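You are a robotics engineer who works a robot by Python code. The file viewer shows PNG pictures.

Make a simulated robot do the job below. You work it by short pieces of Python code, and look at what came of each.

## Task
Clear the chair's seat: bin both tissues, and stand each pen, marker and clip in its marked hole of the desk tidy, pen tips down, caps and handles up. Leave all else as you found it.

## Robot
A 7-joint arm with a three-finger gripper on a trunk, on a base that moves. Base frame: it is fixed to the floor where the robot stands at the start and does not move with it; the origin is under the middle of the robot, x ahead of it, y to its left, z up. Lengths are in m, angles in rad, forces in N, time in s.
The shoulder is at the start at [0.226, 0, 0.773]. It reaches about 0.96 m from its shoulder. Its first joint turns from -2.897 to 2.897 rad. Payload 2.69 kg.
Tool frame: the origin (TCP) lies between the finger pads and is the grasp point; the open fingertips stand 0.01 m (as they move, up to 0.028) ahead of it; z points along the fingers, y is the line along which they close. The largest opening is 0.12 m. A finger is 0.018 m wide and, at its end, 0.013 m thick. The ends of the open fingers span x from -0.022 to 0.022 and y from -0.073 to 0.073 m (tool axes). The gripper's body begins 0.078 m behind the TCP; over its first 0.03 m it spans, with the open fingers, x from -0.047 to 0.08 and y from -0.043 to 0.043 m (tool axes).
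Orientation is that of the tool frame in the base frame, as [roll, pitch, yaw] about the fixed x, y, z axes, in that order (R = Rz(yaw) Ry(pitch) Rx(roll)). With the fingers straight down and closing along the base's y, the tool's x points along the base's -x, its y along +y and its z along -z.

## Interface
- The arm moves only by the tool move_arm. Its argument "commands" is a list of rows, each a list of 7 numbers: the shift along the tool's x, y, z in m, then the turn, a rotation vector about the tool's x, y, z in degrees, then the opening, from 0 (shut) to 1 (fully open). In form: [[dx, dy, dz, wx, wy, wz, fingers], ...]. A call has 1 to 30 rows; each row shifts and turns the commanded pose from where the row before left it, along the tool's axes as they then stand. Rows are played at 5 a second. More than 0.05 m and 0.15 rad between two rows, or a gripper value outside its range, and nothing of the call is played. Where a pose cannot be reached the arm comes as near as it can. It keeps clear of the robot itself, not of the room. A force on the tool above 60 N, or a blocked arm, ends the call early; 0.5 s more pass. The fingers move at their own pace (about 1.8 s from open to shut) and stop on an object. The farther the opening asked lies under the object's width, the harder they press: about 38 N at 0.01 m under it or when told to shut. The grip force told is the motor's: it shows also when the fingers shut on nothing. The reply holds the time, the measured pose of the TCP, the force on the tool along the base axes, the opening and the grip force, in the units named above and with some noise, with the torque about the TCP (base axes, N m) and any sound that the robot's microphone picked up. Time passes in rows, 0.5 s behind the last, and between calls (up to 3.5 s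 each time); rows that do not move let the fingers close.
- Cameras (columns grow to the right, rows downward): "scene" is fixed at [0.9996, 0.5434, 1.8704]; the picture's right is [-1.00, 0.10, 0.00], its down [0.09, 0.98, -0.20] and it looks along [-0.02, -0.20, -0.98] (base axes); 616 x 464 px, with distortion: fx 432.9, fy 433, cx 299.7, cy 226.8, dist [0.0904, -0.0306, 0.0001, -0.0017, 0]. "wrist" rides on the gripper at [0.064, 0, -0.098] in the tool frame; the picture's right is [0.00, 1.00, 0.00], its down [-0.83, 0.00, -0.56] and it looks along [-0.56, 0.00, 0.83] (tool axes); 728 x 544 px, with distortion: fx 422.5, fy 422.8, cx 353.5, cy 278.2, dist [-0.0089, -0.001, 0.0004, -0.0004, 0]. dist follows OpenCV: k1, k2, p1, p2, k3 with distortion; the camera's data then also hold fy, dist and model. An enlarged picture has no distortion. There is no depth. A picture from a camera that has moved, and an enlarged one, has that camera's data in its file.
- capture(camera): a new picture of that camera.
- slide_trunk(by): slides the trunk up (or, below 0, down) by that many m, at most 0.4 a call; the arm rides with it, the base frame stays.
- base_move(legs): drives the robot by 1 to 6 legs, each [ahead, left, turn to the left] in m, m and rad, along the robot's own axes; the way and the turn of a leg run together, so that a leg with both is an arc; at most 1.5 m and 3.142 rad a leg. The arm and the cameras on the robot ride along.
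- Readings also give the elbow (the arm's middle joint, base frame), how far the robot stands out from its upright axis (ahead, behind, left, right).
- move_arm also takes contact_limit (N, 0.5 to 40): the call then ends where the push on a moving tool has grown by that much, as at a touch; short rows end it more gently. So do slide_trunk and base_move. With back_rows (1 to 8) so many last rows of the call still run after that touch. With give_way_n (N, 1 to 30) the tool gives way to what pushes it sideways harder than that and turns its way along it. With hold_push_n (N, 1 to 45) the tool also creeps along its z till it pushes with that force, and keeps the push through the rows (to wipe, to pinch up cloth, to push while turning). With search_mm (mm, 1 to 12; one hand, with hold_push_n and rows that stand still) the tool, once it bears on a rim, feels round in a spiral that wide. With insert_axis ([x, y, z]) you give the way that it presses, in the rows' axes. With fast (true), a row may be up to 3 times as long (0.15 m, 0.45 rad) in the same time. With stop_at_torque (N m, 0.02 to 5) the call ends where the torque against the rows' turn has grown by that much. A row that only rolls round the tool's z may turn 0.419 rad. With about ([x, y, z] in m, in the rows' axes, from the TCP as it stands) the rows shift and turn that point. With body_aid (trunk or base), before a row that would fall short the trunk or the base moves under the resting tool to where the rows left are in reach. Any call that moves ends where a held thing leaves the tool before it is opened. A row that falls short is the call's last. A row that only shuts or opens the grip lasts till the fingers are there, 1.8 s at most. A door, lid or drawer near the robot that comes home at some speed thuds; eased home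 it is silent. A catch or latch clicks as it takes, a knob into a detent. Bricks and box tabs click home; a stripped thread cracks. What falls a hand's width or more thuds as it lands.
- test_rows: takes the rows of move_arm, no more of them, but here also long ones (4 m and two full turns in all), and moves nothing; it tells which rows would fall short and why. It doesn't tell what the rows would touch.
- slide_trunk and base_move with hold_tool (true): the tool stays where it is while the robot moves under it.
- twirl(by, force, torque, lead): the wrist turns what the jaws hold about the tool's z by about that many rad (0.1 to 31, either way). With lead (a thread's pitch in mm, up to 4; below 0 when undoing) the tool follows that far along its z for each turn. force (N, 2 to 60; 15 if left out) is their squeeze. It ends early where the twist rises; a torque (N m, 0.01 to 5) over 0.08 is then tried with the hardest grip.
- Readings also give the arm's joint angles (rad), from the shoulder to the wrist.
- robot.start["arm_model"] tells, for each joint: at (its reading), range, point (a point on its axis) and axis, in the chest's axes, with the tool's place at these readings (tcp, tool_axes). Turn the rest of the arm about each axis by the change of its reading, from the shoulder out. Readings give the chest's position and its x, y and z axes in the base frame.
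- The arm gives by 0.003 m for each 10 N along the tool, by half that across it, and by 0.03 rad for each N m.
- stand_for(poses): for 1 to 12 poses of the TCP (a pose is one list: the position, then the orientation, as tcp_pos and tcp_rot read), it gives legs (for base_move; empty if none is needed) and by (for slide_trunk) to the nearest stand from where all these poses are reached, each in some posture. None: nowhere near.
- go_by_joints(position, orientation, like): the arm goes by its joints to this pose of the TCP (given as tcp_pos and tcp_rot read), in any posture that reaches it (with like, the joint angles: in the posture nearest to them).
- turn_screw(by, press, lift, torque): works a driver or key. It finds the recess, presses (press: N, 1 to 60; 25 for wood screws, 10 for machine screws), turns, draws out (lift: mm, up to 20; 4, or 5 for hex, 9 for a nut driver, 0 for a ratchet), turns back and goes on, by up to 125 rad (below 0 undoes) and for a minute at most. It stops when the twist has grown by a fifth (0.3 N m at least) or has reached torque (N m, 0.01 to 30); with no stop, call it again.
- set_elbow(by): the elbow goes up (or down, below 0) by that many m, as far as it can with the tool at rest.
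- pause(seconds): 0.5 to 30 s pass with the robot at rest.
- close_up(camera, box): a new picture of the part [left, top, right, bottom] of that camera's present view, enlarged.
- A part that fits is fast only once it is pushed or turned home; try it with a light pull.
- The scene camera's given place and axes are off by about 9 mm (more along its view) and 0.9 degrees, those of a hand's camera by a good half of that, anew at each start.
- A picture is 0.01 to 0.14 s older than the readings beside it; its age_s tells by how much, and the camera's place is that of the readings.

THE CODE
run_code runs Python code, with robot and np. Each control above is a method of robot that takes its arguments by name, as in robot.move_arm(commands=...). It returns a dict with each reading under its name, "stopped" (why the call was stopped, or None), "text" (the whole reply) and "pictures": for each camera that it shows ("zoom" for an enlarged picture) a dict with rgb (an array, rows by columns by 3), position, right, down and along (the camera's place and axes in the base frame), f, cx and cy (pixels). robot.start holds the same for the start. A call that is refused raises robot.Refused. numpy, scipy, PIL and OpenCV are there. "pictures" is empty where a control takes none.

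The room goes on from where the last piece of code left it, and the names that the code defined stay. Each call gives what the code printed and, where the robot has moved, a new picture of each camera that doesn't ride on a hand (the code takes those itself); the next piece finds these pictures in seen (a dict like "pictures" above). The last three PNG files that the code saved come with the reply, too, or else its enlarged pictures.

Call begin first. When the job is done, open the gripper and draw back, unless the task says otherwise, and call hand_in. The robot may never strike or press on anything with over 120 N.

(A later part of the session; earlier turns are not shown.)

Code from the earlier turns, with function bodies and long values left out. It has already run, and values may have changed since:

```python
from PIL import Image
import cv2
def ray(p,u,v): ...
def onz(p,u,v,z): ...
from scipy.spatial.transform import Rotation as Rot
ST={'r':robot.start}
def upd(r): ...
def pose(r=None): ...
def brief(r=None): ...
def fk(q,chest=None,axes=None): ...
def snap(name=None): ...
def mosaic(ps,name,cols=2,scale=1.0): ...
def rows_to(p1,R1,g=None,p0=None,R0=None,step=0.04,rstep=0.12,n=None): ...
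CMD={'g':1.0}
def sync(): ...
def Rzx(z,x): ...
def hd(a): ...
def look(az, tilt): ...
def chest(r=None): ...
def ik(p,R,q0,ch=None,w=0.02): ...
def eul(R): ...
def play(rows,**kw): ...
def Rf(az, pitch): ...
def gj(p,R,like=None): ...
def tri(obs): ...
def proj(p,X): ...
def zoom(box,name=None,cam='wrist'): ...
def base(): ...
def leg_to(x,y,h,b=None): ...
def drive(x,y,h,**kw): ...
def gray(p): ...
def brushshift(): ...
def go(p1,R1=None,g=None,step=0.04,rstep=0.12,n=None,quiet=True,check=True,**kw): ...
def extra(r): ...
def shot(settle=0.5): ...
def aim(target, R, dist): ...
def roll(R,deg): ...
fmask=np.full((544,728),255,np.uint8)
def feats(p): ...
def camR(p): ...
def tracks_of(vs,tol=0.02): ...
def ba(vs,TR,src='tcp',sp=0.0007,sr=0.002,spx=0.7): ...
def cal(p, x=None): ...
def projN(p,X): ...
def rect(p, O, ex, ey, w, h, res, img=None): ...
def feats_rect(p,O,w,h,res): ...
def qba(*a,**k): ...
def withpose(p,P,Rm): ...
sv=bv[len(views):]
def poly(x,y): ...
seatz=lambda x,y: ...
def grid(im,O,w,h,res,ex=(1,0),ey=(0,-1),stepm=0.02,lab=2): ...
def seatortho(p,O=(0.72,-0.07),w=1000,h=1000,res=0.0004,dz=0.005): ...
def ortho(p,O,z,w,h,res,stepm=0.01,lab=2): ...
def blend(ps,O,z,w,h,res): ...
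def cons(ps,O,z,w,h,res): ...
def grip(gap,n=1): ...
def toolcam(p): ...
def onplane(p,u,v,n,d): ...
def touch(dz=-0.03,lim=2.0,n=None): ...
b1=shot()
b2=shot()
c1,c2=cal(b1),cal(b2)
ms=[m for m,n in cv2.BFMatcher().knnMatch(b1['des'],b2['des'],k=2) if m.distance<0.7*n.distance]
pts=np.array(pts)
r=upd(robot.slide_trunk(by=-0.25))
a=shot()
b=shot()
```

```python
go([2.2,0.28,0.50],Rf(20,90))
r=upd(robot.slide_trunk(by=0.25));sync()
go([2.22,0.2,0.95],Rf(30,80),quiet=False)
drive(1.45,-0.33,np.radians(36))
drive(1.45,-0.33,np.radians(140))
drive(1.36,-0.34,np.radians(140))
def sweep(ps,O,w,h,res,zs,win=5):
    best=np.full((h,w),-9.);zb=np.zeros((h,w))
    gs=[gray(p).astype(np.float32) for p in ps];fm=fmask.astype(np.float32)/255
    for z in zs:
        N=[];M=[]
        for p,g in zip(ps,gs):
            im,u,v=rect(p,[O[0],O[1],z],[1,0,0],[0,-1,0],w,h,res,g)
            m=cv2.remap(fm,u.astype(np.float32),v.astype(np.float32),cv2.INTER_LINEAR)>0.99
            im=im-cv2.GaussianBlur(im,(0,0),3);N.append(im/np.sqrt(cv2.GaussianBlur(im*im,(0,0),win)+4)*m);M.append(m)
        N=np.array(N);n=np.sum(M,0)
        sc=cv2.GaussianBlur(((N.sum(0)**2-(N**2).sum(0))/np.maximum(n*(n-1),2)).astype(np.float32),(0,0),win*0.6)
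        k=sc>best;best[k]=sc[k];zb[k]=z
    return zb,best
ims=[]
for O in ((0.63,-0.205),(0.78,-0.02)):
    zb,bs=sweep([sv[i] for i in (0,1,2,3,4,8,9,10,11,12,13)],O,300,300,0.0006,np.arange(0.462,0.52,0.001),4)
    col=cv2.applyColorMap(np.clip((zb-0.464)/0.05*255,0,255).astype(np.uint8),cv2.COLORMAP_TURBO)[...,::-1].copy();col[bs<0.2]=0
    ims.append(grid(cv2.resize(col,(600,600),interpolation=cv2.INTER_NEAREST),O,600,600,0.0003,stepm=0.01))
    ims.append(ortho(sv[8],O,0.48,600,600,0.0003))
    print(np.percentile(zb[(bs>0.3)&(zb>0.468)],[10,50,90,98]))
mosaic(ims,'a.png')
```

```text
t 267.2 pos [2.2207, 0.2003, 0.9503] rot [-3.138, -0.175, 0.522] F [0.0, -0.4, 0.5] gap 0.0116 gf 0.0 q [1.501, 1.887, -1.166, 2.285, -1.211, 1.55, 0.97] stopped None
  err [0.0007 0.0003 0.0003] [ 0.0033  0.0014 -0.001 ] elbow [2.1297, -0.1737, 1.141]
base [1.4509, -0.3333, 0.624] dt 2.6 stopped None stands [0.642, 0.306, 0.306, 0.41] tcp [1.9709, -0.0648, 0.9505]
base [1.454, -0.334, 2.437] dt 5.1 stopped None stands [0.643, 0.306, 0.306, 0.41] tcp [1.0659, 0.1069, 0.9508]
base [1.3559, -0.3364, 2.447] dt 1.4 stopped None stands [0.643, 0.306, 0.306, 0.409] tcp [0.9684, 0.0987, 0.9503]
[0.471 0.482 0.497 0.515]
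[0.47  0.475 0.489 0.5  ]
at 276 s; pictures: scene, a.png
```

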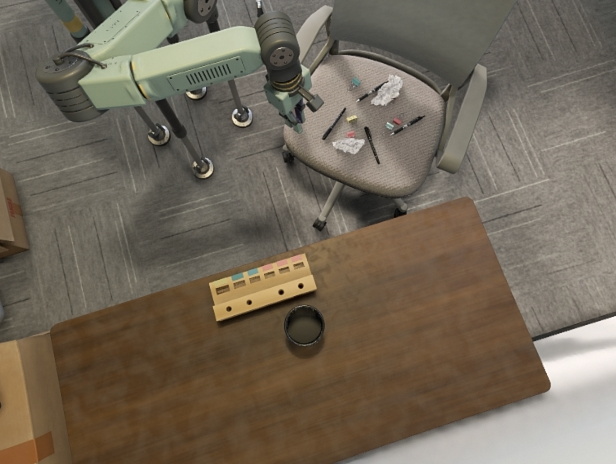

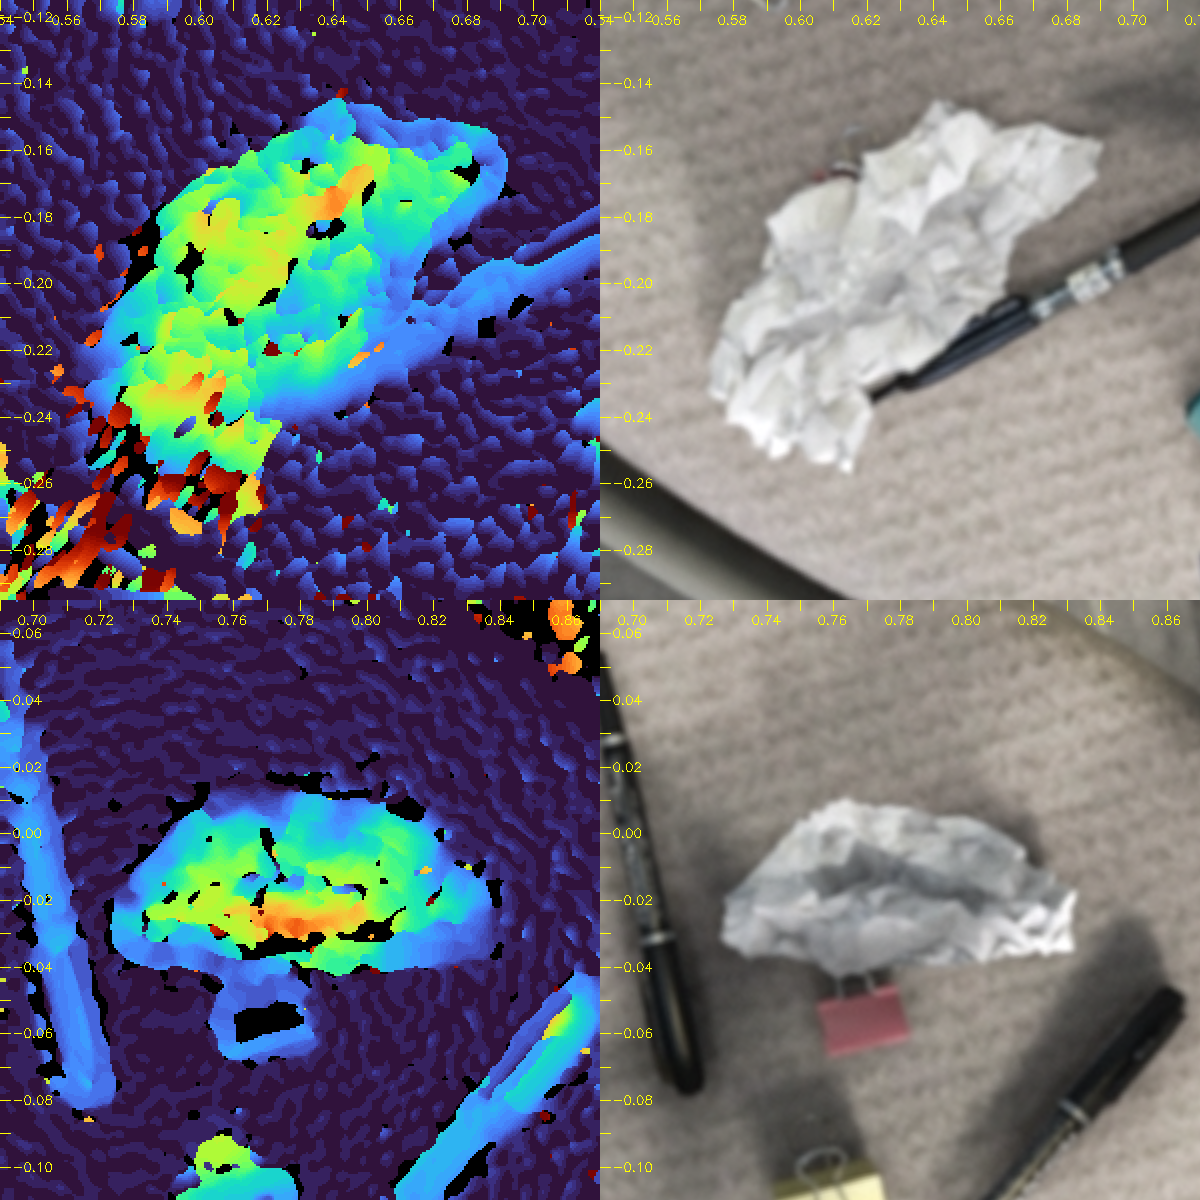

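```python
def fix(p1,R1=None,tol=0.0004,it=2):
    # remove the leftover pose error by the readings
    p1=np.array(p1,float);R1=CMD['R'] if R1 is None else R1
    for i in range(it):
        upd(robot.pause(seconds=0.5));p,R=pose()
        if np.linalg.norm(p-p1)<tol and np.linalg.norm(Rot.from_matrix(R@R1.T).as_rotvec())<0.004: break
        rows=rows_to(p1,R1,p0=p,R0=R);upd(robot.move_arm(commands=rows))
    CMD['p'],CMD['R']=p1,R1
    p,R=pose();return p-p1,Rot.from_matrix(R@R1.T).as_rotvec()
grip(0.072)
go([0.82,0.02,0.75],Rf(180,90))
go([0.797,-0.015,0.56],Rf(180,90),quiet=False)
print(fix([0.797,-0.015,0.56],Rf(180,90)))
a=shot()
go([0.797,-0.015,0.496],step=0.008,contact_limit=3,quiet=False)
b=shot()
mosaic([a,b],'a.png')
```

```text
gap 0.072 gf 0.0 F [0.2, -0.4, -0.6] None ['mean force: [-0.23, 0.06, 0.11]']
t 281.0 pos [0.797, -0.013, 0.5598] rot [3.137, -0.001, -3.139] F [-0.1, 0.0, -0.4] gap 0.072 gf 0.0 q [0.684, 1.417, -2.039, 1.899, -1.89, 1.19, 0.62] stopped None
  err [ 0.      0.002  -0.0002] [0.0046 0.001  0.0026] elbow [1.085, 0.1484, 0.9404]
(array([0.0009, 0.0005, 0.0008]), array([ 0.0026, -0.    , -0.0076]))
t 286.6 pos [0.799, -0.0152, 0.4957] rot [3.139, 0.001, 3.136] F [-0.6, 0.7, 1.1] gap 0.072 gf 0.1 q [0.653, 1.323, -2.124, 1.787, -1.976, 1.112, 0.616] stopped None
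  err [ 0.002  -0.0002 -0.0003] [ 0.0026 -0.001  -0.0056] elbow [1.0763, 0.1403, 0.9013]
at 287 s; pictures: scene, a.png
```

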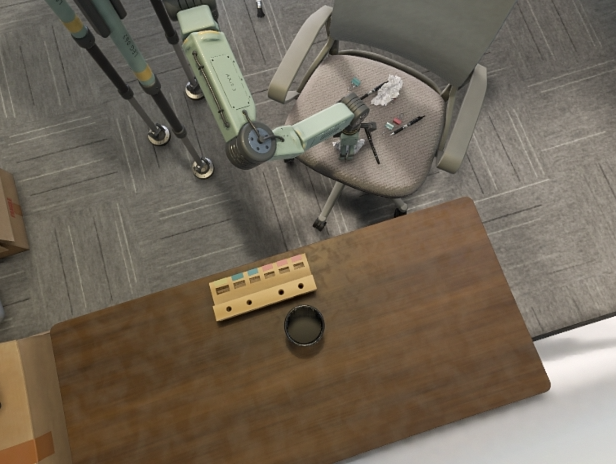

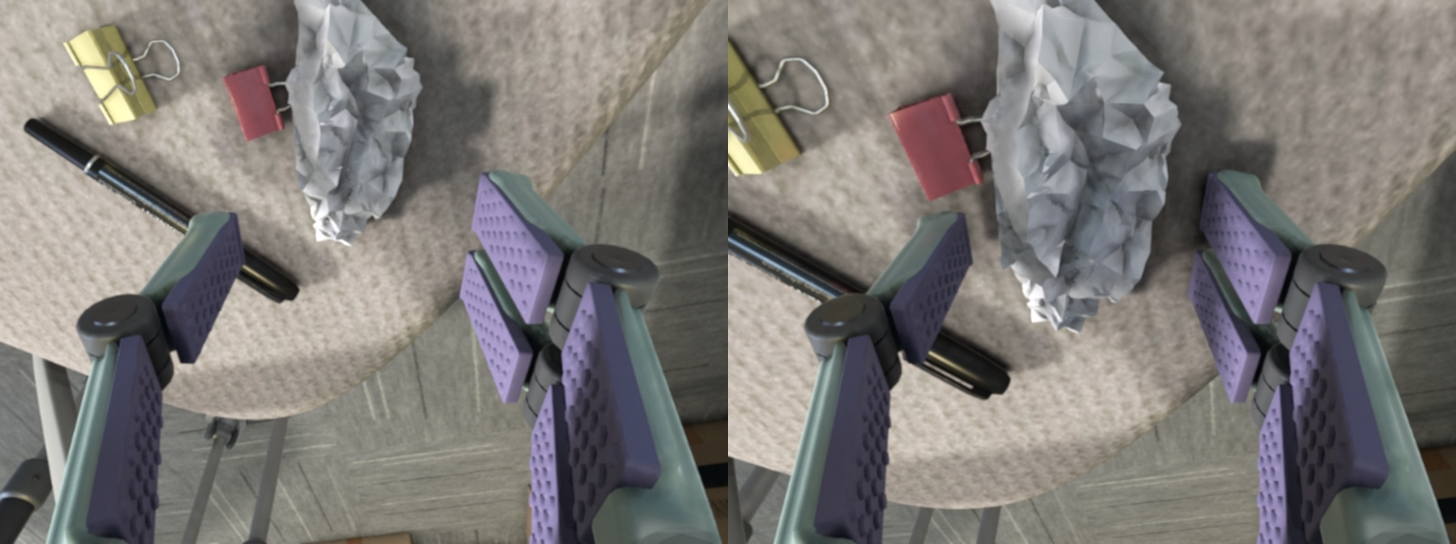

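```python
def squeeze(g0,fmin=6,stepg=0.0035,gmin=0.0):
    g=g0
    while True:
        r=grip(max(g,gmin))
        if r['grip_force']>=fmin or g<=gmin: return r
        g-=stepg
squeeze(0.05,fmin=6,stepg=0.004,gmin=0.01)
a=shot()
go(CMD['p']+[0,0.003,0.02],step=0.004)
go(CMD['p']+[0,0,0.06],step=0.015,quiet=False)
b=shot()
mosaic([a,b],'a.png')
```

```text
gap 0.0503 gf 0.5 F [0.2, 0.9, -0.2] None ['mean force: [0.11, 0.23, -0.1]']
gap 0.0463 gf 0.1 F [-0.6, 0.7, 0.5] None ['mean force: [0.13, 0.1, 0.07]']
gap 0.0419 gf 0.0 F [0.0, 0.4, -0.9] None ['mean force: [0.01, 0.02, 0.14]']
gap 0.0382 gf 0.0 F [0.9, -0.3, -0.1] None ['mean force: [-0.03, 0.14, 0.11]']
gap 0.0341 gf 0.0 F [0.0, -0.6, -0.1] None ['mean force: [-0.04, -0.06, 0.05]']
gap 0.0299 gf 0.1 F [0.4, -0.4, 0.0] None ['mean force: [0.01, -0.05, -0.01]']
gap 0.026 gf 0.0 F [-0.5, 0.5, -0.6] None ['mean force: [0.01, -0.13, 0.02]']
gap 0.0221 gf 0.7 F [0.1, 0.2, 0.0] None ['mean force: [0.18, -0.15, -0.04]']
gap 0.018 gf 0.6 F [0.2, 0.9, -0.7] None ['mean force: [0.11, -0.33, -0.18]']
gap 0.0139 gf 0.0 F [-0.3, -0.3, 0.4] None ['mean force: [-0.01, -0.08, -0.01]']
gap 0.0098 gf 0.0 F [0.1, -0.7, -0.4] None ['mean force: [-0.16, -0.23, 0.11]']
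t 329.7 pos [0.7991, -0.013, 0.5757] rot [3.139, -0.002, 3.134] F [-0.6, 0.1, -0.1] gap 0.0098 gf 0.1 q [0.702, 1.435, -2.014, 1.93, -1.876, 1.213, 0.628] stopped None
  err [ 0.0021 -0.001  -0.0003] [ 0.0026  0.002  -0.0076] elbow [1.0905, 0.1536, 0.949]
at 330 s; pictures: scene, a.png
```

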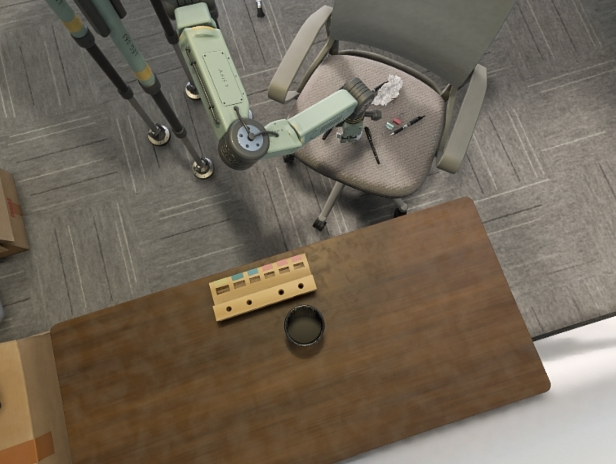

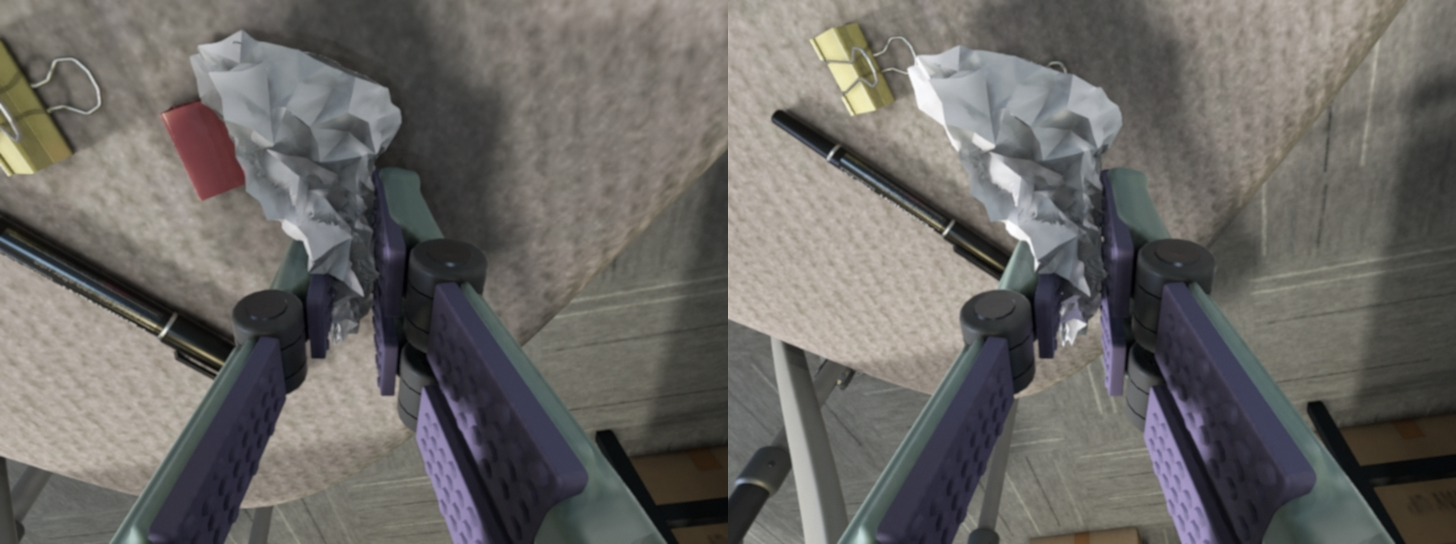

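```python
grip(0.0,n=2)
a=shot()
go([0.84,0.02,0.75],Rf(170,90),step=0.03)
go([0.97,0.10,0.95],Rf(135,85),step=0.03,quiet=False)
b=shot()
z=zoom([300,50,460,180],cam='scene')
mosaic([a,b,z],'a.png')
```

```text
gap 0.0022 gf 10.1 F [0.9, -0.4, 0.1] None ['mean force: [0.09, 0.03, 0.03]']
t 340.6 pos [0.9723, 0.097, 0.9511] rot [-3.141, -0.092, 2.353] F [0.9, -0.6, 0.7] gap 0.0021 gf 9.9 q [1.464, 1.869, -1.189, 2.243, -1.175, 1.614, 0.948] stopped None
  err [ 0.0023 -0.003   0.0011] [ 0.0029  0.0038 -0.0031] elbow [1.3447, 0.111, 1.1341]
at 341 s; pictures: scene, a.png
```

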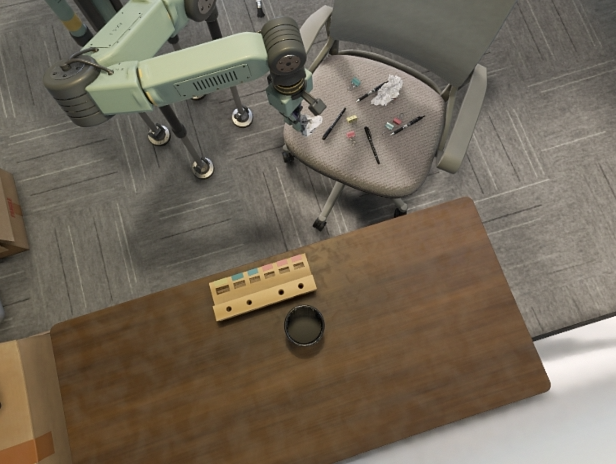

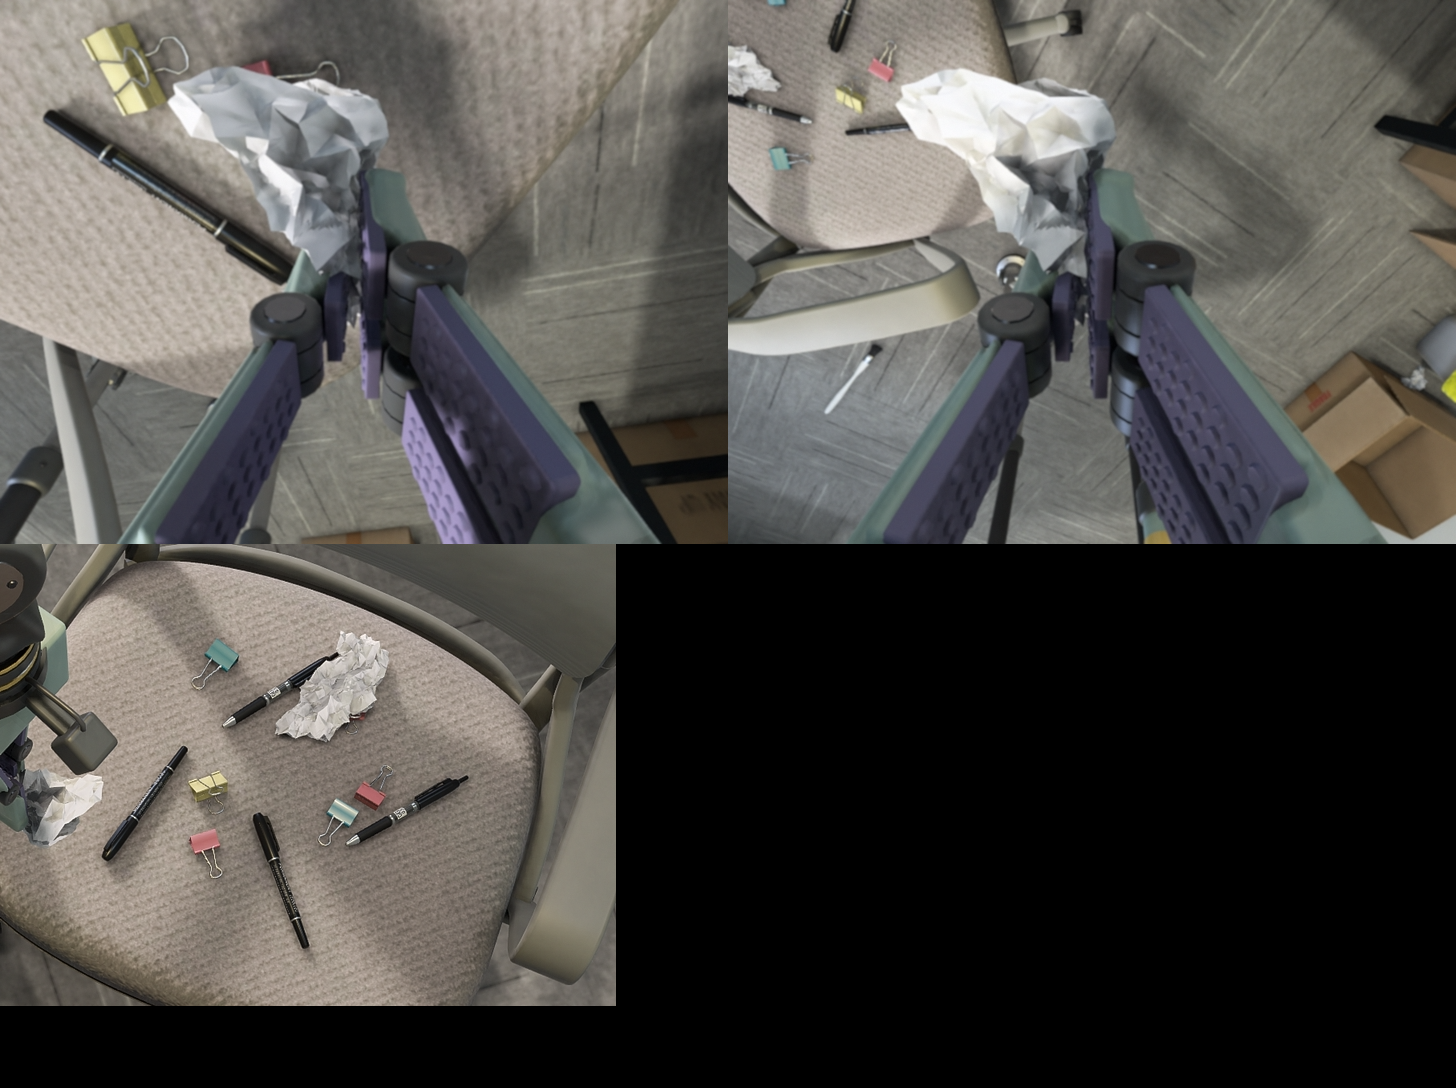

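```python
def to_bin():
    drive(1.45,-0.33,base()[2])
    drive(1.45,-0.33,np.radians(36))
    drive(1.70,-0.07,np.radians(36))
    go([2.26,0.33,0.72],Rf(20,90),step=0.03)
    r=upd(robot.slide_trunk(by=-0.25));sync()
    go([2.275,0.375,0.38],Rf(20,90),quiet=False)
to_bin()
a=shot()
go([2.275,0.375,0.22],step=0.006,contact_limit=3.0,quiet=False)
b=shot()
mosaic([a,b],'a.png')
```

```text
base [1.4507, -0.3306, 2.445] dt 5.4 stopped None stands [0.65, 0.306, 0.306, 0.409] tcp [1.0672, 0.1032, 0.9498]
base [1.4505, -0.3329, 0.635] dt 5.9 stopped None stands [0.65, 0.306, 0.306, 0.409] tcp [1.9642, -0.0588, 0.9498]
base [1.702, -0.0675, 0.627] dt 2.8 stopped None stands [0.65, 0.306, 0.306, 0.409] tcp [2.2169, 0.1989, 0.9505]
t 362.5 pos [2.2735, 0.3762, 0.3787] rot [-3.141, 0.001, 0.344] F [0.6, -0.2, 0.1] gap 0.0019 gf 8.6 q [0.805, 1.492, -1.909, 1.723, -1.705, 1.25, 1.236] stopped None
  err [-0.0015  0.0012 -0.0013] [ 0.0002  0.0011 -0.0051] elbow [2.2418, 0.0374, 0.7287]
t 370.0 pos [2.2748, 0.3759, 0.2193] rot [-3.139, -0.001, 0.344] F [0.2, 0.0, 0.4] gap 0.0014 gf 9.2 q [0.707, 1.253, -2.075, 1.431, -1.859, 1.049, 1.168] stopped None
  err [-0.0002  0.0009 -0.0007] [ 0.0028 -0.0001 -0.0051] elbow [2.2231, 0.0689, 0.6415]
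at 371 s; pictures: scene, a.png
```

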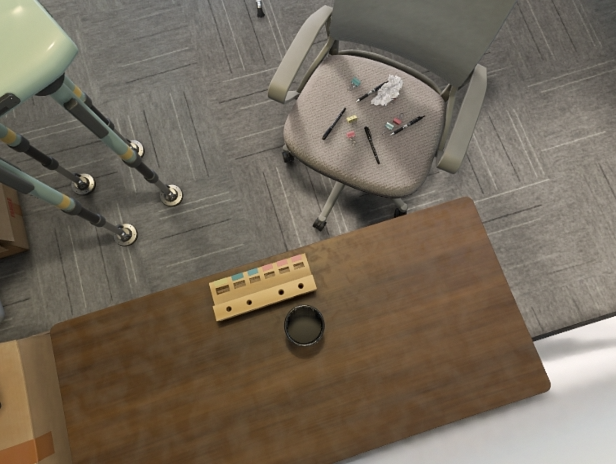

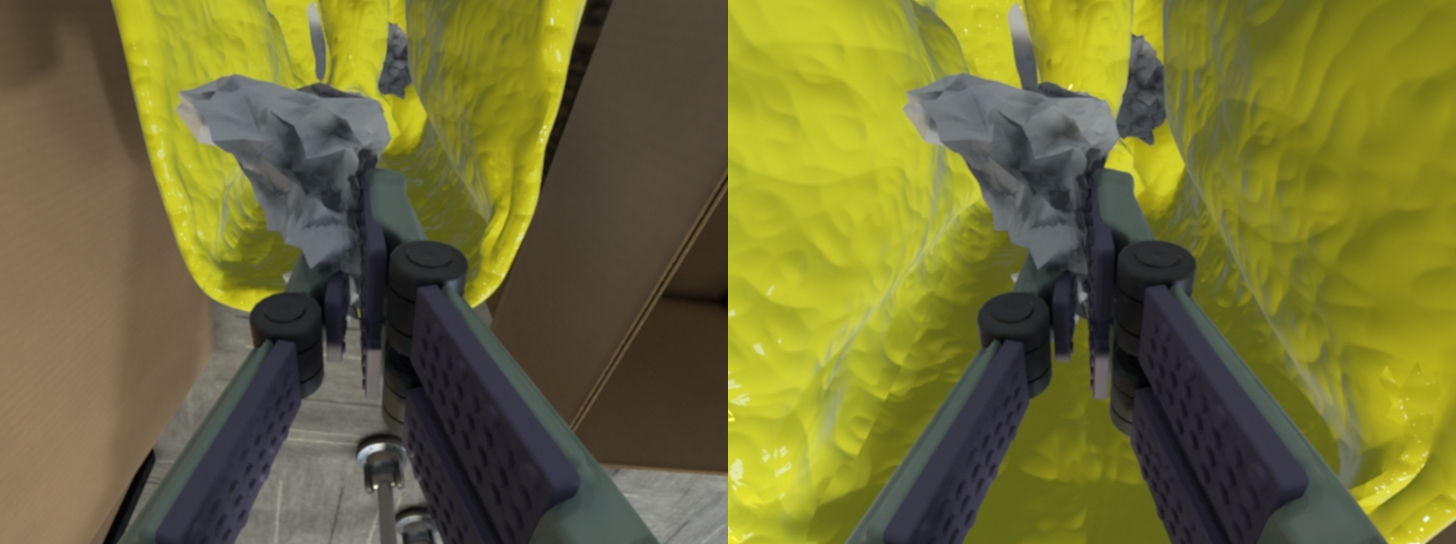

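```python
go([2.275,0.378,0.18],step=0.006,contact_limit=3.0,quiet=False)
grip(0.06,n=3)
a=shot(1.0)
go([2.30,0.385,0.24],step=0.02)
go([2.30,0.385,0.42],step=0.03)
go([2.29,0.38,0.36],Rf(20,60))
b=shot()
mosaic([a,b],'a.png')
```

```text
t 376.2 pos [2.2746, 0.3776, 0.1794] rot [-3.139, -0.001, 0.344] F [-0.7, -0.5, 0.4] gap 0.0013 gf 8.9 q [0.661, 1.182, -2.093, 1.312, -1.873, 0.995, 1.129] stopped None
  err [-0.0004 -0.0004 -0.0006] [ 0.0028 -0.0001 -0.0051] elbow [2.2112, 0.0854, 0.6192]
gap 0.0595 gf 0.0 F [-0.3, 0.1, -0.6] None ['mean force: [-0.04, 0.07, -0.17]']
at 384 s; pictures: scene, a.png
```

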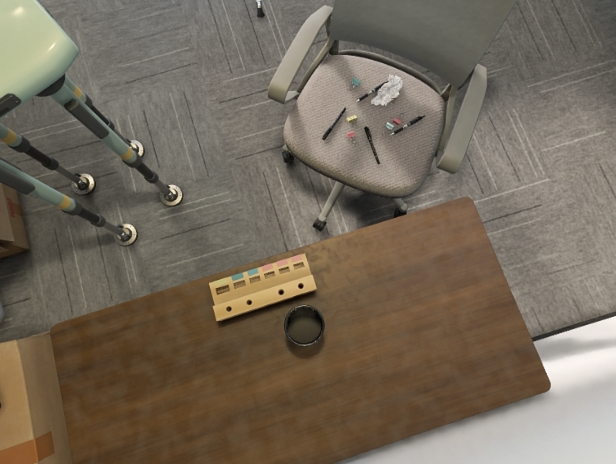

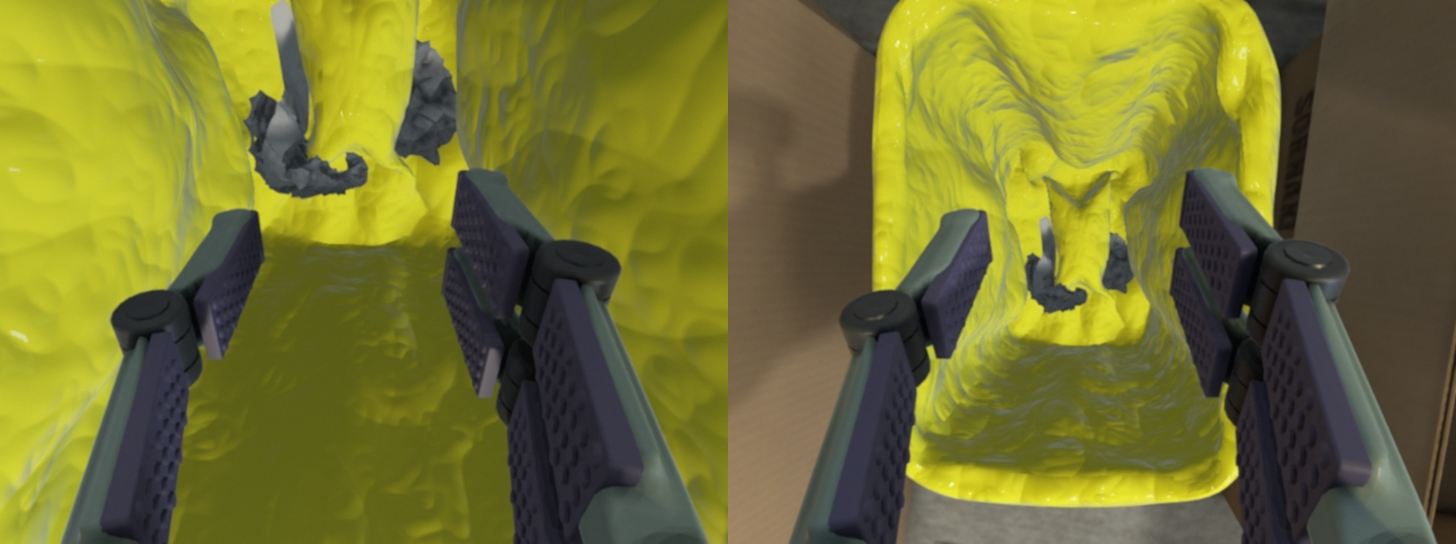

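```python
def from_bin():
    go([2.2,0.28,0.50],Rf(20,90))
    r=upd(robot.slide_trunk(by=0.25));sync()
    go([2.22,0.2,0.95],Rf(30,80))
    drive(1.45,-0.33,np.radians(36))
    drive(1.45,-0.33,np.radians(140))
    drive(1.36,-0.34,np.radians(140))
from_bin()
grip(0.054)
go([0.80,-0.02,0.75],Rf(185,90))
go([0.68,-0.13,0.60],Rf(208,90),quiet=False)
go([0.657,-0.167,0.55],Rf(208,90),quiet=False,contact_limit=4,step=0.01)
a=shot()
Image.fromarray(a['rgb']).save('a.png')
```

```text
base [1.4461, -0.3303, 0.631] dt 2.5 stopped None stands [0.644, 0.306, 0.306, 0.41] tcp [1.967, -0.0614, 0.9516]
base [1.4512, -0.3244, 2.435] dt 5.2 stopped None stands [0.643, 0.306, 0.306, 0.41] tcp [1.0702, 0.1132, 0.9505]
base [1.3601, -0.3455, 2.439] dt 1.5 stopped None stands [0.644, 0.306, 0.306, 0.409] tcp [0.9758, 0.0944, 0.9506]
gap 0.0535 gf 0.1 F [0.3, 0.5, 0.4] None ['mean force: [-0.1, 0.25, 0.31]']
t 404.3 pos [0.6788, -0.1304, 0.5994] rot [3.141, 0.007, -2.654] F [-1.1, -0.5, 0.6] gap 0.0535 gf 0.0 q [0.241, 1.433, -1.923, 1.62, -1.733, 1.234, 0.244] stopped None
  err [-0.0012 -0.0004 -0.0006] [ 0.0038 -0.0059 -0.0011] elbow [0.9531, 0.0696, 0.9629]
t 407.3 pos [0.6562, -0.1677, 0.55] rot [3.138, 0.002, -2.656] F [-0.1, 0.5, -0.7] gap 0.0535 gf 0.1 q [0.106, 1.344, -1.95, 1.463, -1.773, 1.18, 0.253] stopped None
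  err [-0.0008 -0.0007  0.    ] [ 0.0041 -0.0001 -0.0031] elbow [0.92, 0.0283, 0.9294]
at 408 s; pictures: scene, a.png
```

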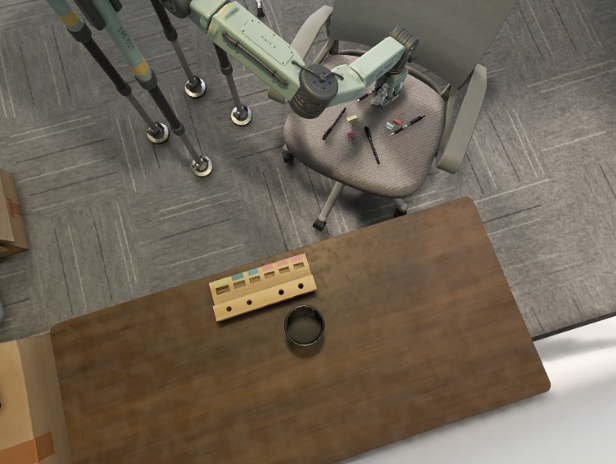

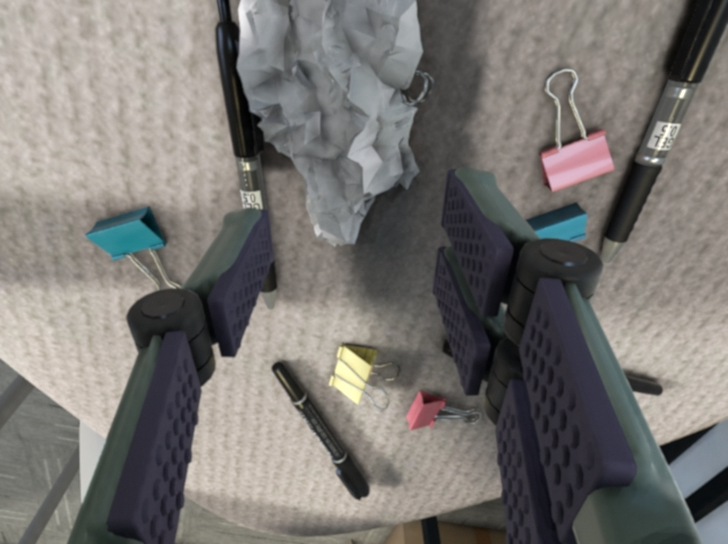

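```python
def tipz(gap): return float(np.interp(gap,[0,0.012,0.03,0.045,0.06,0.08,0.12],[0.026,0.027,0.028,0.028,0.027,0.024,0.01]))
def footprint(P,R,gap):
    z=tipz(gap);out=[]
    for x0,x1,y0,y1 in [(-.009,.009,-gap/2-.013,-gap/2),(.004,.022,gap/2,gap/2+.013),(-.022,-.004,gap/2,gap/2+.013)]:
        out.append(np.array([P+R@np.array([x,y,z]) for x,y in [(x0,y0),(x1,y0),(x1,y1),(x0,y1)]]))
    return out
def overlay(p,polys,col=(0,255,0),im=None):
    im=(p['rgb'] if im is None else im).copy()
    for pl in polys:
        uv=np.column_stack(projN(p,np.array(pl)));cv2.polylines(im,[np.round(uv*16).astype(np.int32)],True,col,1,cv2.LINE_AA,4)
    return im
Pg=np.array([0.657,-0.167,0.497]);Rg=Rf(208,90)
Image.fromarray(overlay(cal(a),footprint(Pg,Rg,0.054))).save('a.png')
```

```text
at 408 s; pictures: a.png
```

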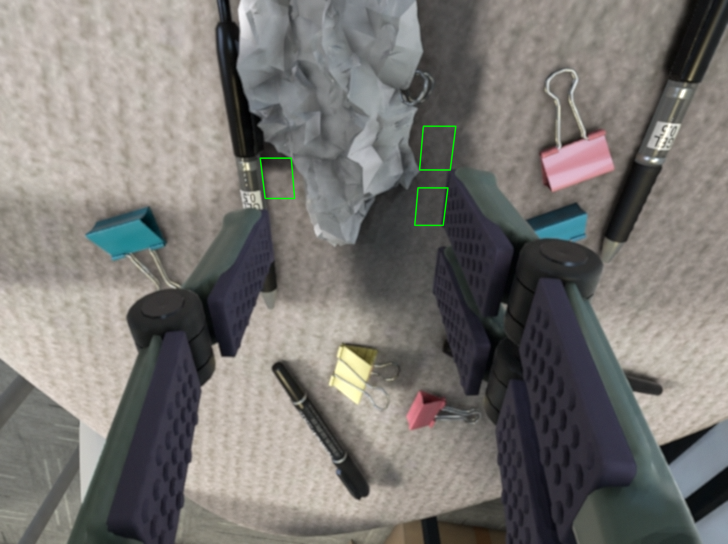

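```python
grip(0.05)
Pg=np.array([0.657,-0.167,0.499])+Rg[:,1]*0.002
go(Pg+[0,0,0.04],Rg)
go(Pg,Rg,step=0.006,contact_limit=3,quiet=False)
a=shot()
go(Pg,g=0.2,n=3);go(Pg,g=0.08,n=3);grip(0.0,n=3)
b=shot()
go(Pg+Rg[:,0]*0.006+[0,0,0.03],step=0.005)
c=shot()
go(Pg+Rg[:,0]*0.02+[0,0,0.09],step=0.008,quiet=False)
d=shot()
mosaic([a,b,c,d],'a.png')
```

```text
gap 0.0495 gf 0.2 F [0.1, 0.1, -0.4] None ['mean force: [0.3, 0.59, -0.01]']
t 411.1 pos [0.6542, -0.1645, 0.5004] rot [3.138, 0.002, -2.656] F [0.6, -0.4, 0.2] gap 0.0495 gf 0.1 q [0.068, 1.267, -1.988, 1.349, -1.806, 1.114, 0.215] stopped None
  err [-0.0019  0.0007  0.0014] [ 0.0041 -0.0001 -0.0031] elbow [0.921, 0.0116, 0.9033]
['mean force: [-0.06, 0.04, 0.09]']
['mean force: [0.09, -0.05, -0.19]']
gap 0.0021 gf 7.2 F [-0.2, -0.6, -0.4] None ['mean force: [-0.02, 0.04, 0.13]']
t 429.5 pos [0.637, -0.1747, 0.5898] rot [3.138, 0.002, -2.656] F [-0.3, 0.0, -0.1] gap 0.0021 gf 7.2 q [0.073, 1.398, -1.899, 1.45, -1.716, 1.23, 0.244] stopped None
  err [-0.0014 -0.0001  0.0008] [ 0.0041 -0.0001 -0.0031] elbow [0.9138, 0.022, 0.9498]
at 430 s; pictures: scene, a.png
```

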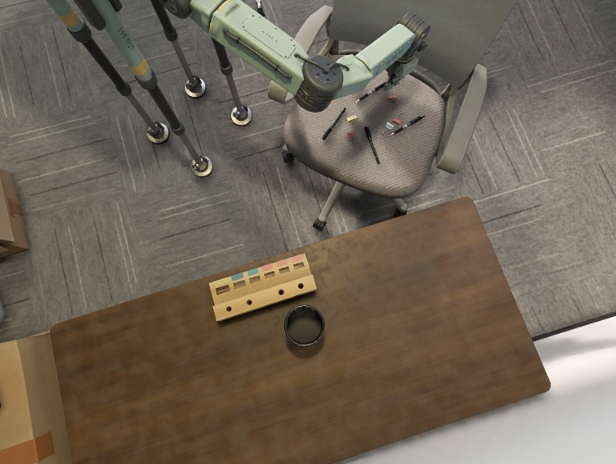

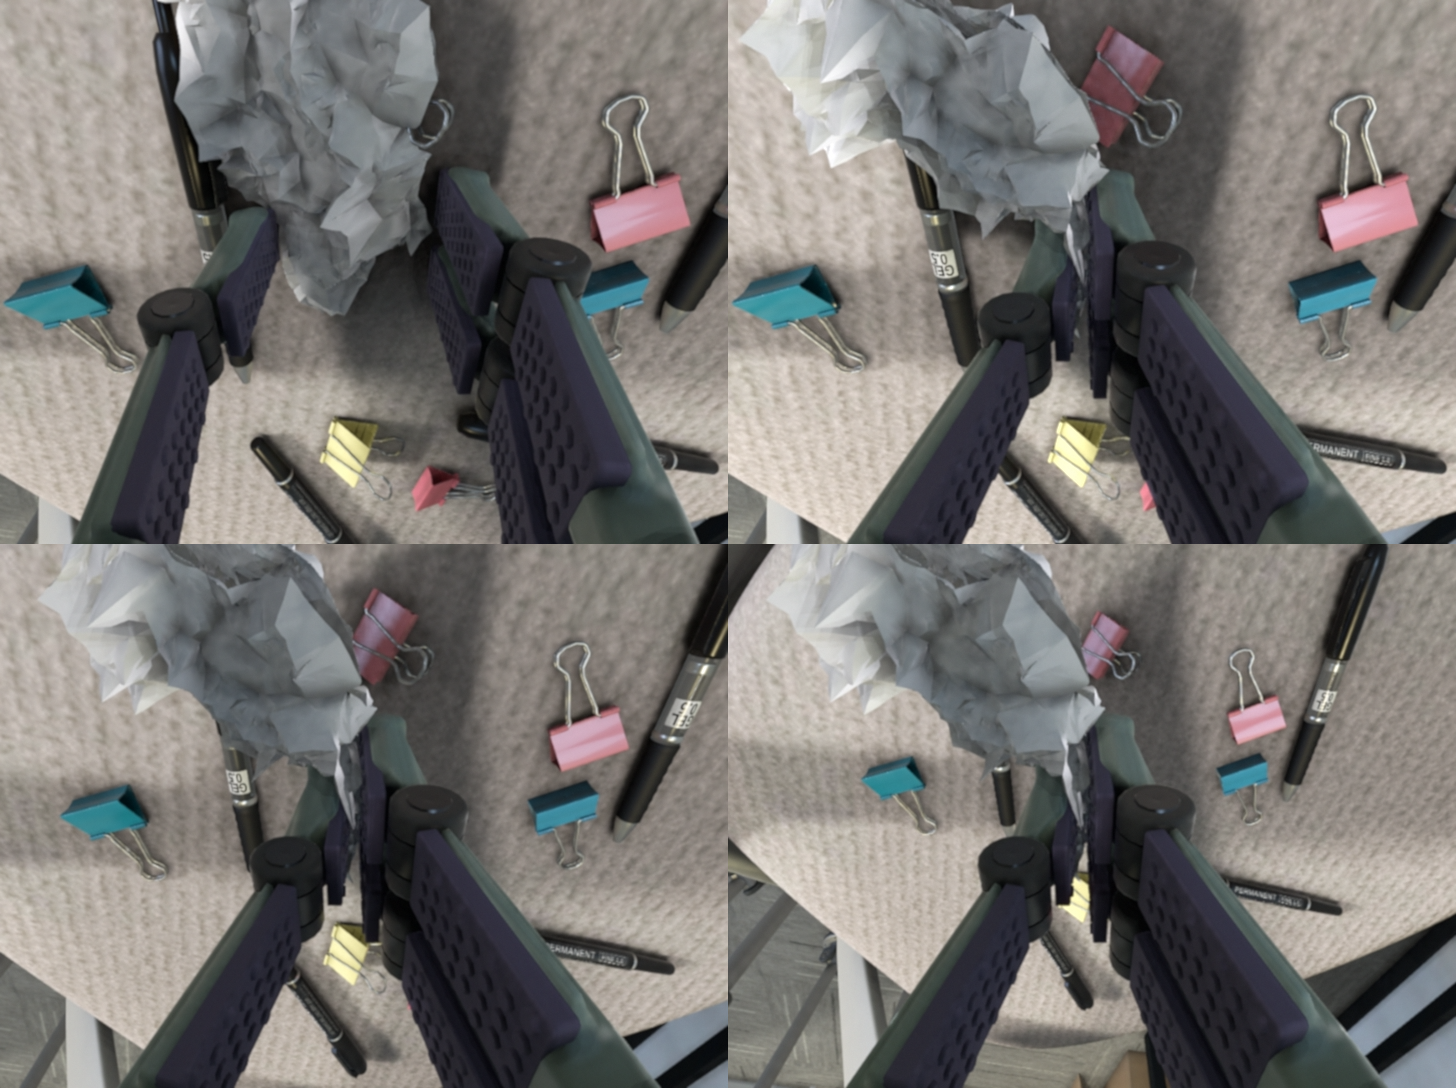

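```python
go([0.72,-0.08,0.68],Rf(200,90),step=0.025)
go([0.84,0.02,0.78],Rf(170,90),step=0.03)
go([0.97,0.10,0.95],Rf(135,85),step=0.03,quiet=False)
a=shot()
to_bin()
go([2.255,0.368,0.36],Rf(0,90),quiet=False)
b=shot()
mosaic([a,b],'a.png')
```

```text
t 435.7 pos [0.9702, 0.0994, 0.951] rot [-3.139, -0.09, 2.362] F [-0.5, -0.4, 0.1] gap 0.0021 gf 7.0 q [1.443, 1.869, -1.244, 2.224, -1.206, 1.58, 0.922] stopped None
  err [ 0.0002 -0.0006  0.001 ] [0.0001 0.0038 0.006 ] elbow [1.3402, 0.1041, 1.1487]
base [1.4516, -0.3292, 2.443] dt 1.5 stopped None stands [0.663, 0.306, 0.306, 0.408] tcp [1.0597, 0.1157, 0.9514]
base [1.4479, -0.3318, 0.629] dt 5.0 stopped None stands [0.663, 0.306, 0.306, 0.408] tcp [1.9743, -0.0547, 0.9502]
base [1.7027, -0.067, 0.634] dt 2.6 stopped None stands [0.663, 0.306, 0.306, 0.408] tcp [2.2252, 0.206, 0.9501]
t 452.5 pos [2.2754, 0.3737, 0.3783] rot [-3.139, 0.003, 0.349] F [-0.3, 0.3, -0.4] gap 0.0021 gf 6.7 q [0.806, 1.497, -1.918, 1.712, -1.695, 1.239, 1.222] stopped None
  err [ 0.0004 -0.0013 -0.0017] [ 0.0014  0.0037 -0.0001] elbow [2.2408, 0.0338, 0.7341]
t 453.7 pos [2.2555, 0.3676, 0.358] rot [-3.139, 0.004, -0.002] F [0.7, 1.2, -0.7] gap 0.0021 gf 7.1 q [0.824, 1.461, -1.944, 1.763, -1.758, 1.227, 1.627] stopped None
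  err [ 0.0005 -0.0004 -0.002 ] [ 0.0026  0.004  -0.002 ] elbow [2.2391, 0.0274, 0.7181]
at 454 s; pictures: scene, a.png
```

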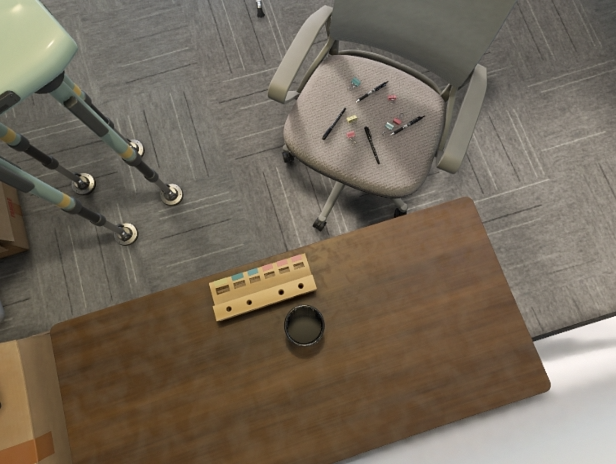

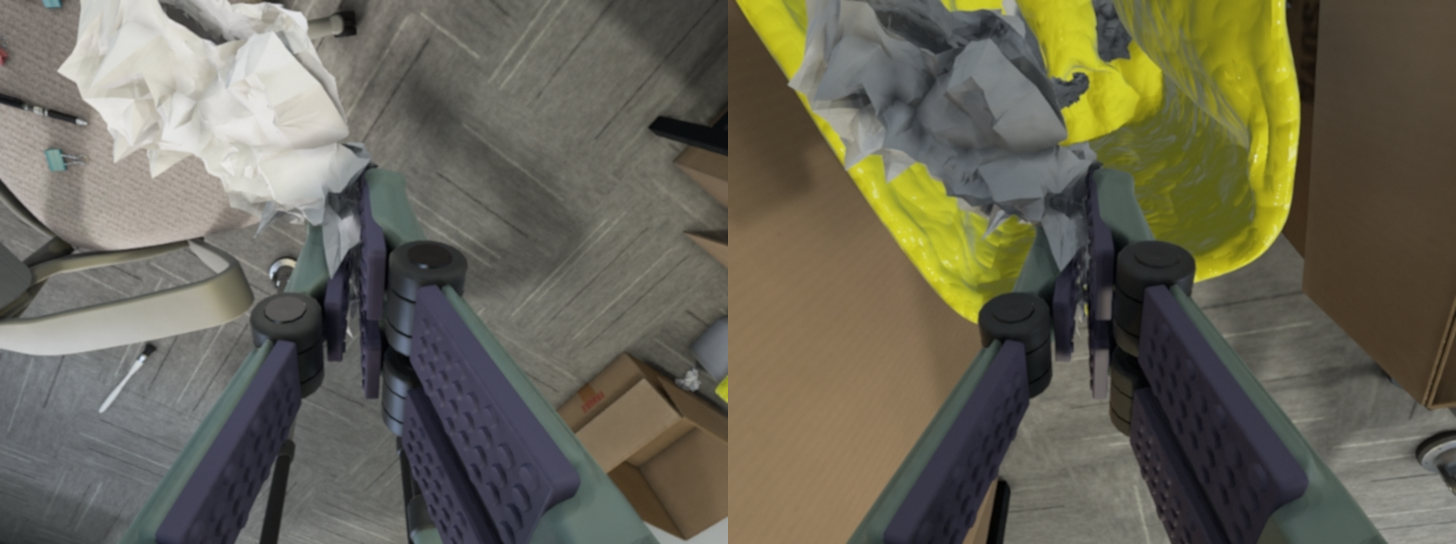

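```python
go([2.26,0.362,0.30],Rf(0,90))
go([2.26,0.365,0.20],step=0.006,contact_limit=3.0,quiet=False)
a=shot()
grip(0.06,n=3)
b=shot(1.0)
go([2.27,0.37,0.30],step=0.015)
go([2.30,0.385,0.42],Rf(20,90),step=0.03)
go([2.29,0.38,0.36],Rf(20,60))
c=shot();d=zoom([260,160,460,340])
mosaic([a,b,c,d],'a.png')
```

```text
t 463.4 pos [2.2596, 0.3636, 0.1992] rot [-3.141, 0.004, 0.0] F [0.8, -0.3, 0.2] gap 0.0021 gf 6.1 q [0.728, 1.215, -2.105, 1.436, -1.902, 1.025, 1.532] stopped None
  err [-0.0004 -0.0014 -0.0008] [ 0.0006  0.004  -0.    ] elbow [2.2158, 0.0647, 0.6317]
gap 0.0594 gf 0.1 F [0.2, 1.1, 0.3] None ['mean force: [-0.02, 0.02, -0.18]']
at 472 s; pictures: scene, a.png
```

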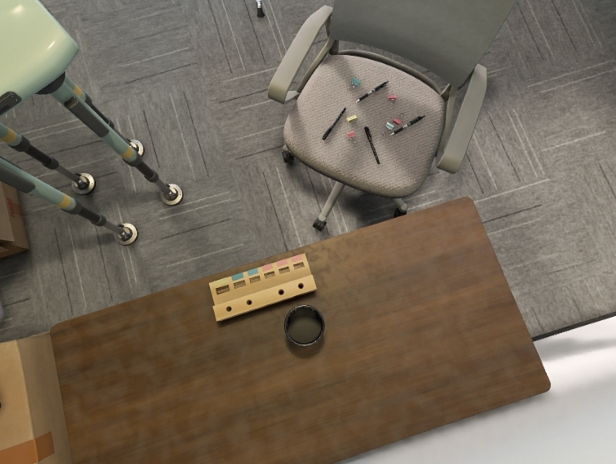

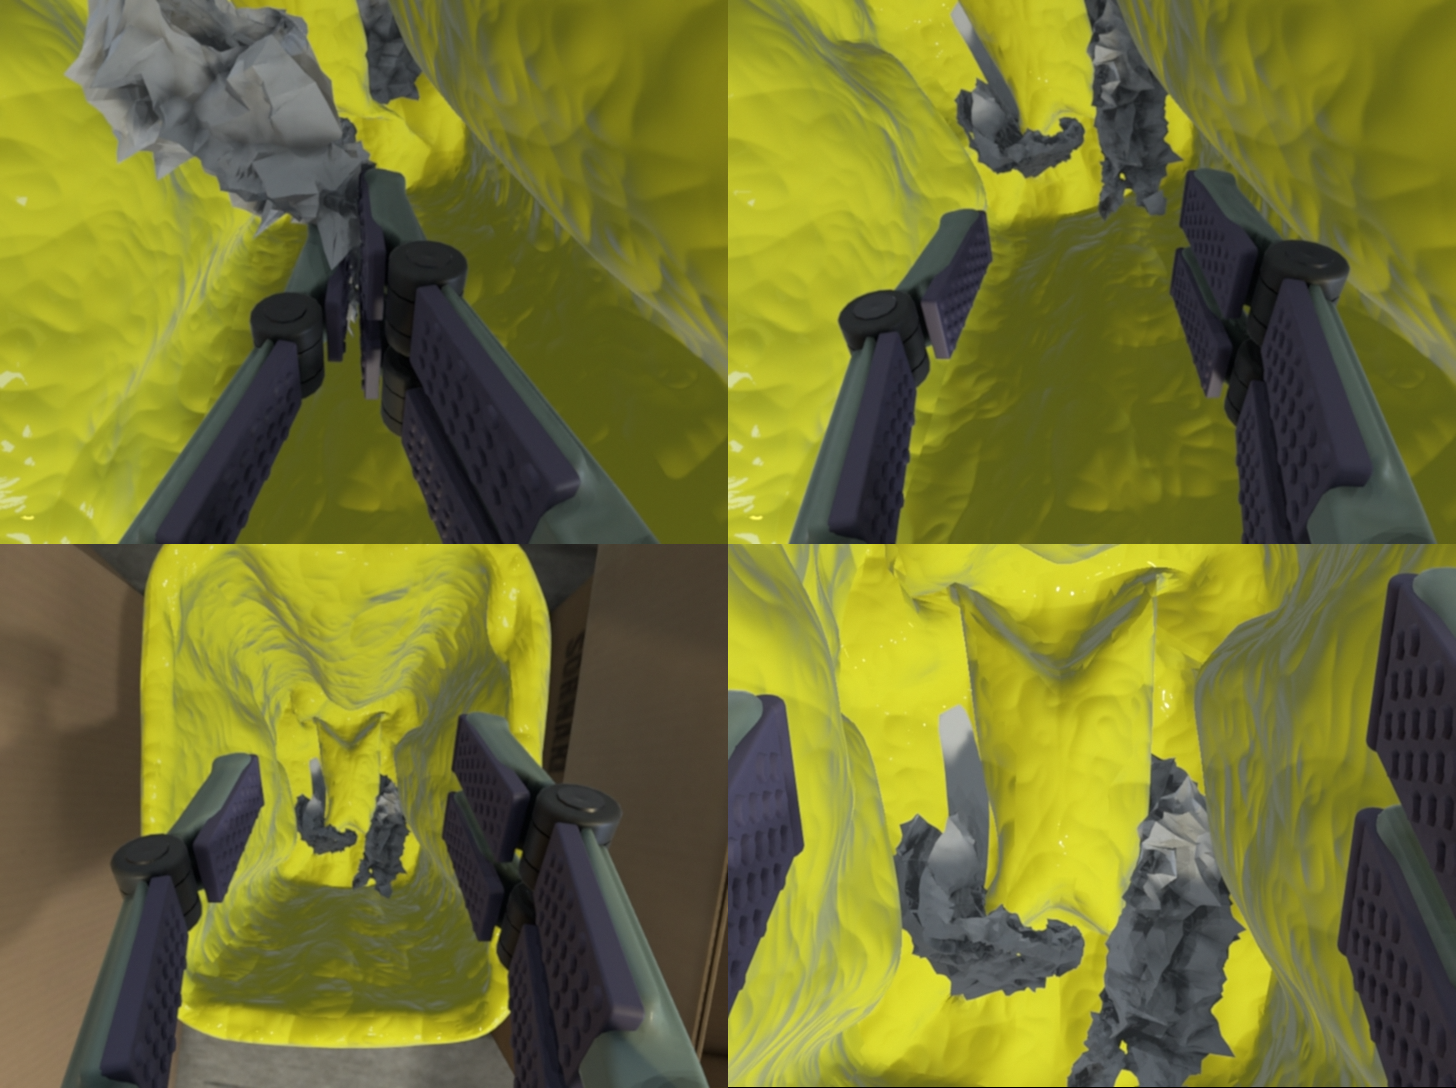

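```python
from_bin()
grip(0.12)
go([0.80,-0.02,0.78],Rf(185,75))
R=Rf(190,56)
go([0.70,-0.10,0.70],R,quiet=False);s1=shot()
Image.fromarray(ortho(cal(s1),(0.70,-0.10),0.4695,1100,1000,0.00035,stepm=0.02)).save('a.png')
```

```text
base [1.4443, -0.333, 0.629] dt 2.7 stopped None stands [0.643, 0.306, 0.306, 0.408] tcp [1.9648, -0.0652, 0.9507]
base [1.4543, -0.3288, 2.452] dt 5.1 stopped None stands [0.643, 0.306, 0.306, 0.407] tcp [1.0645, 0.1085, 0.95]
base [1.3584, -0.3396, 2.439] dt 1.6 stopped None stands [0.643, 0.306, 0.306, 0.408] tcp [0.9726, 0.0996, 0.9494]
gap 0.1197 gf 0.1 F [0.0, -0.9, 1.0] None ['mean force: [-0.04, -0.1, 0.21]']
t 492.6 pos [0.7005, -0.0991, 0.7007] rot [-3.141, -0.584, -2.963] F [-0.7, -0.5, 0.0] gap 0.1195 gf 0.0 q [0.723, 1.443, -1.864, 2.182, -2.25, 0.953, 0.778] stopped None
  err [0.0005 0.0009 0.0007] [ 0.0012 -0.0094  0.0044] elbow [1.1009, 0.1546, 0.967]
at 493 s; pictures: scene, a.png
```

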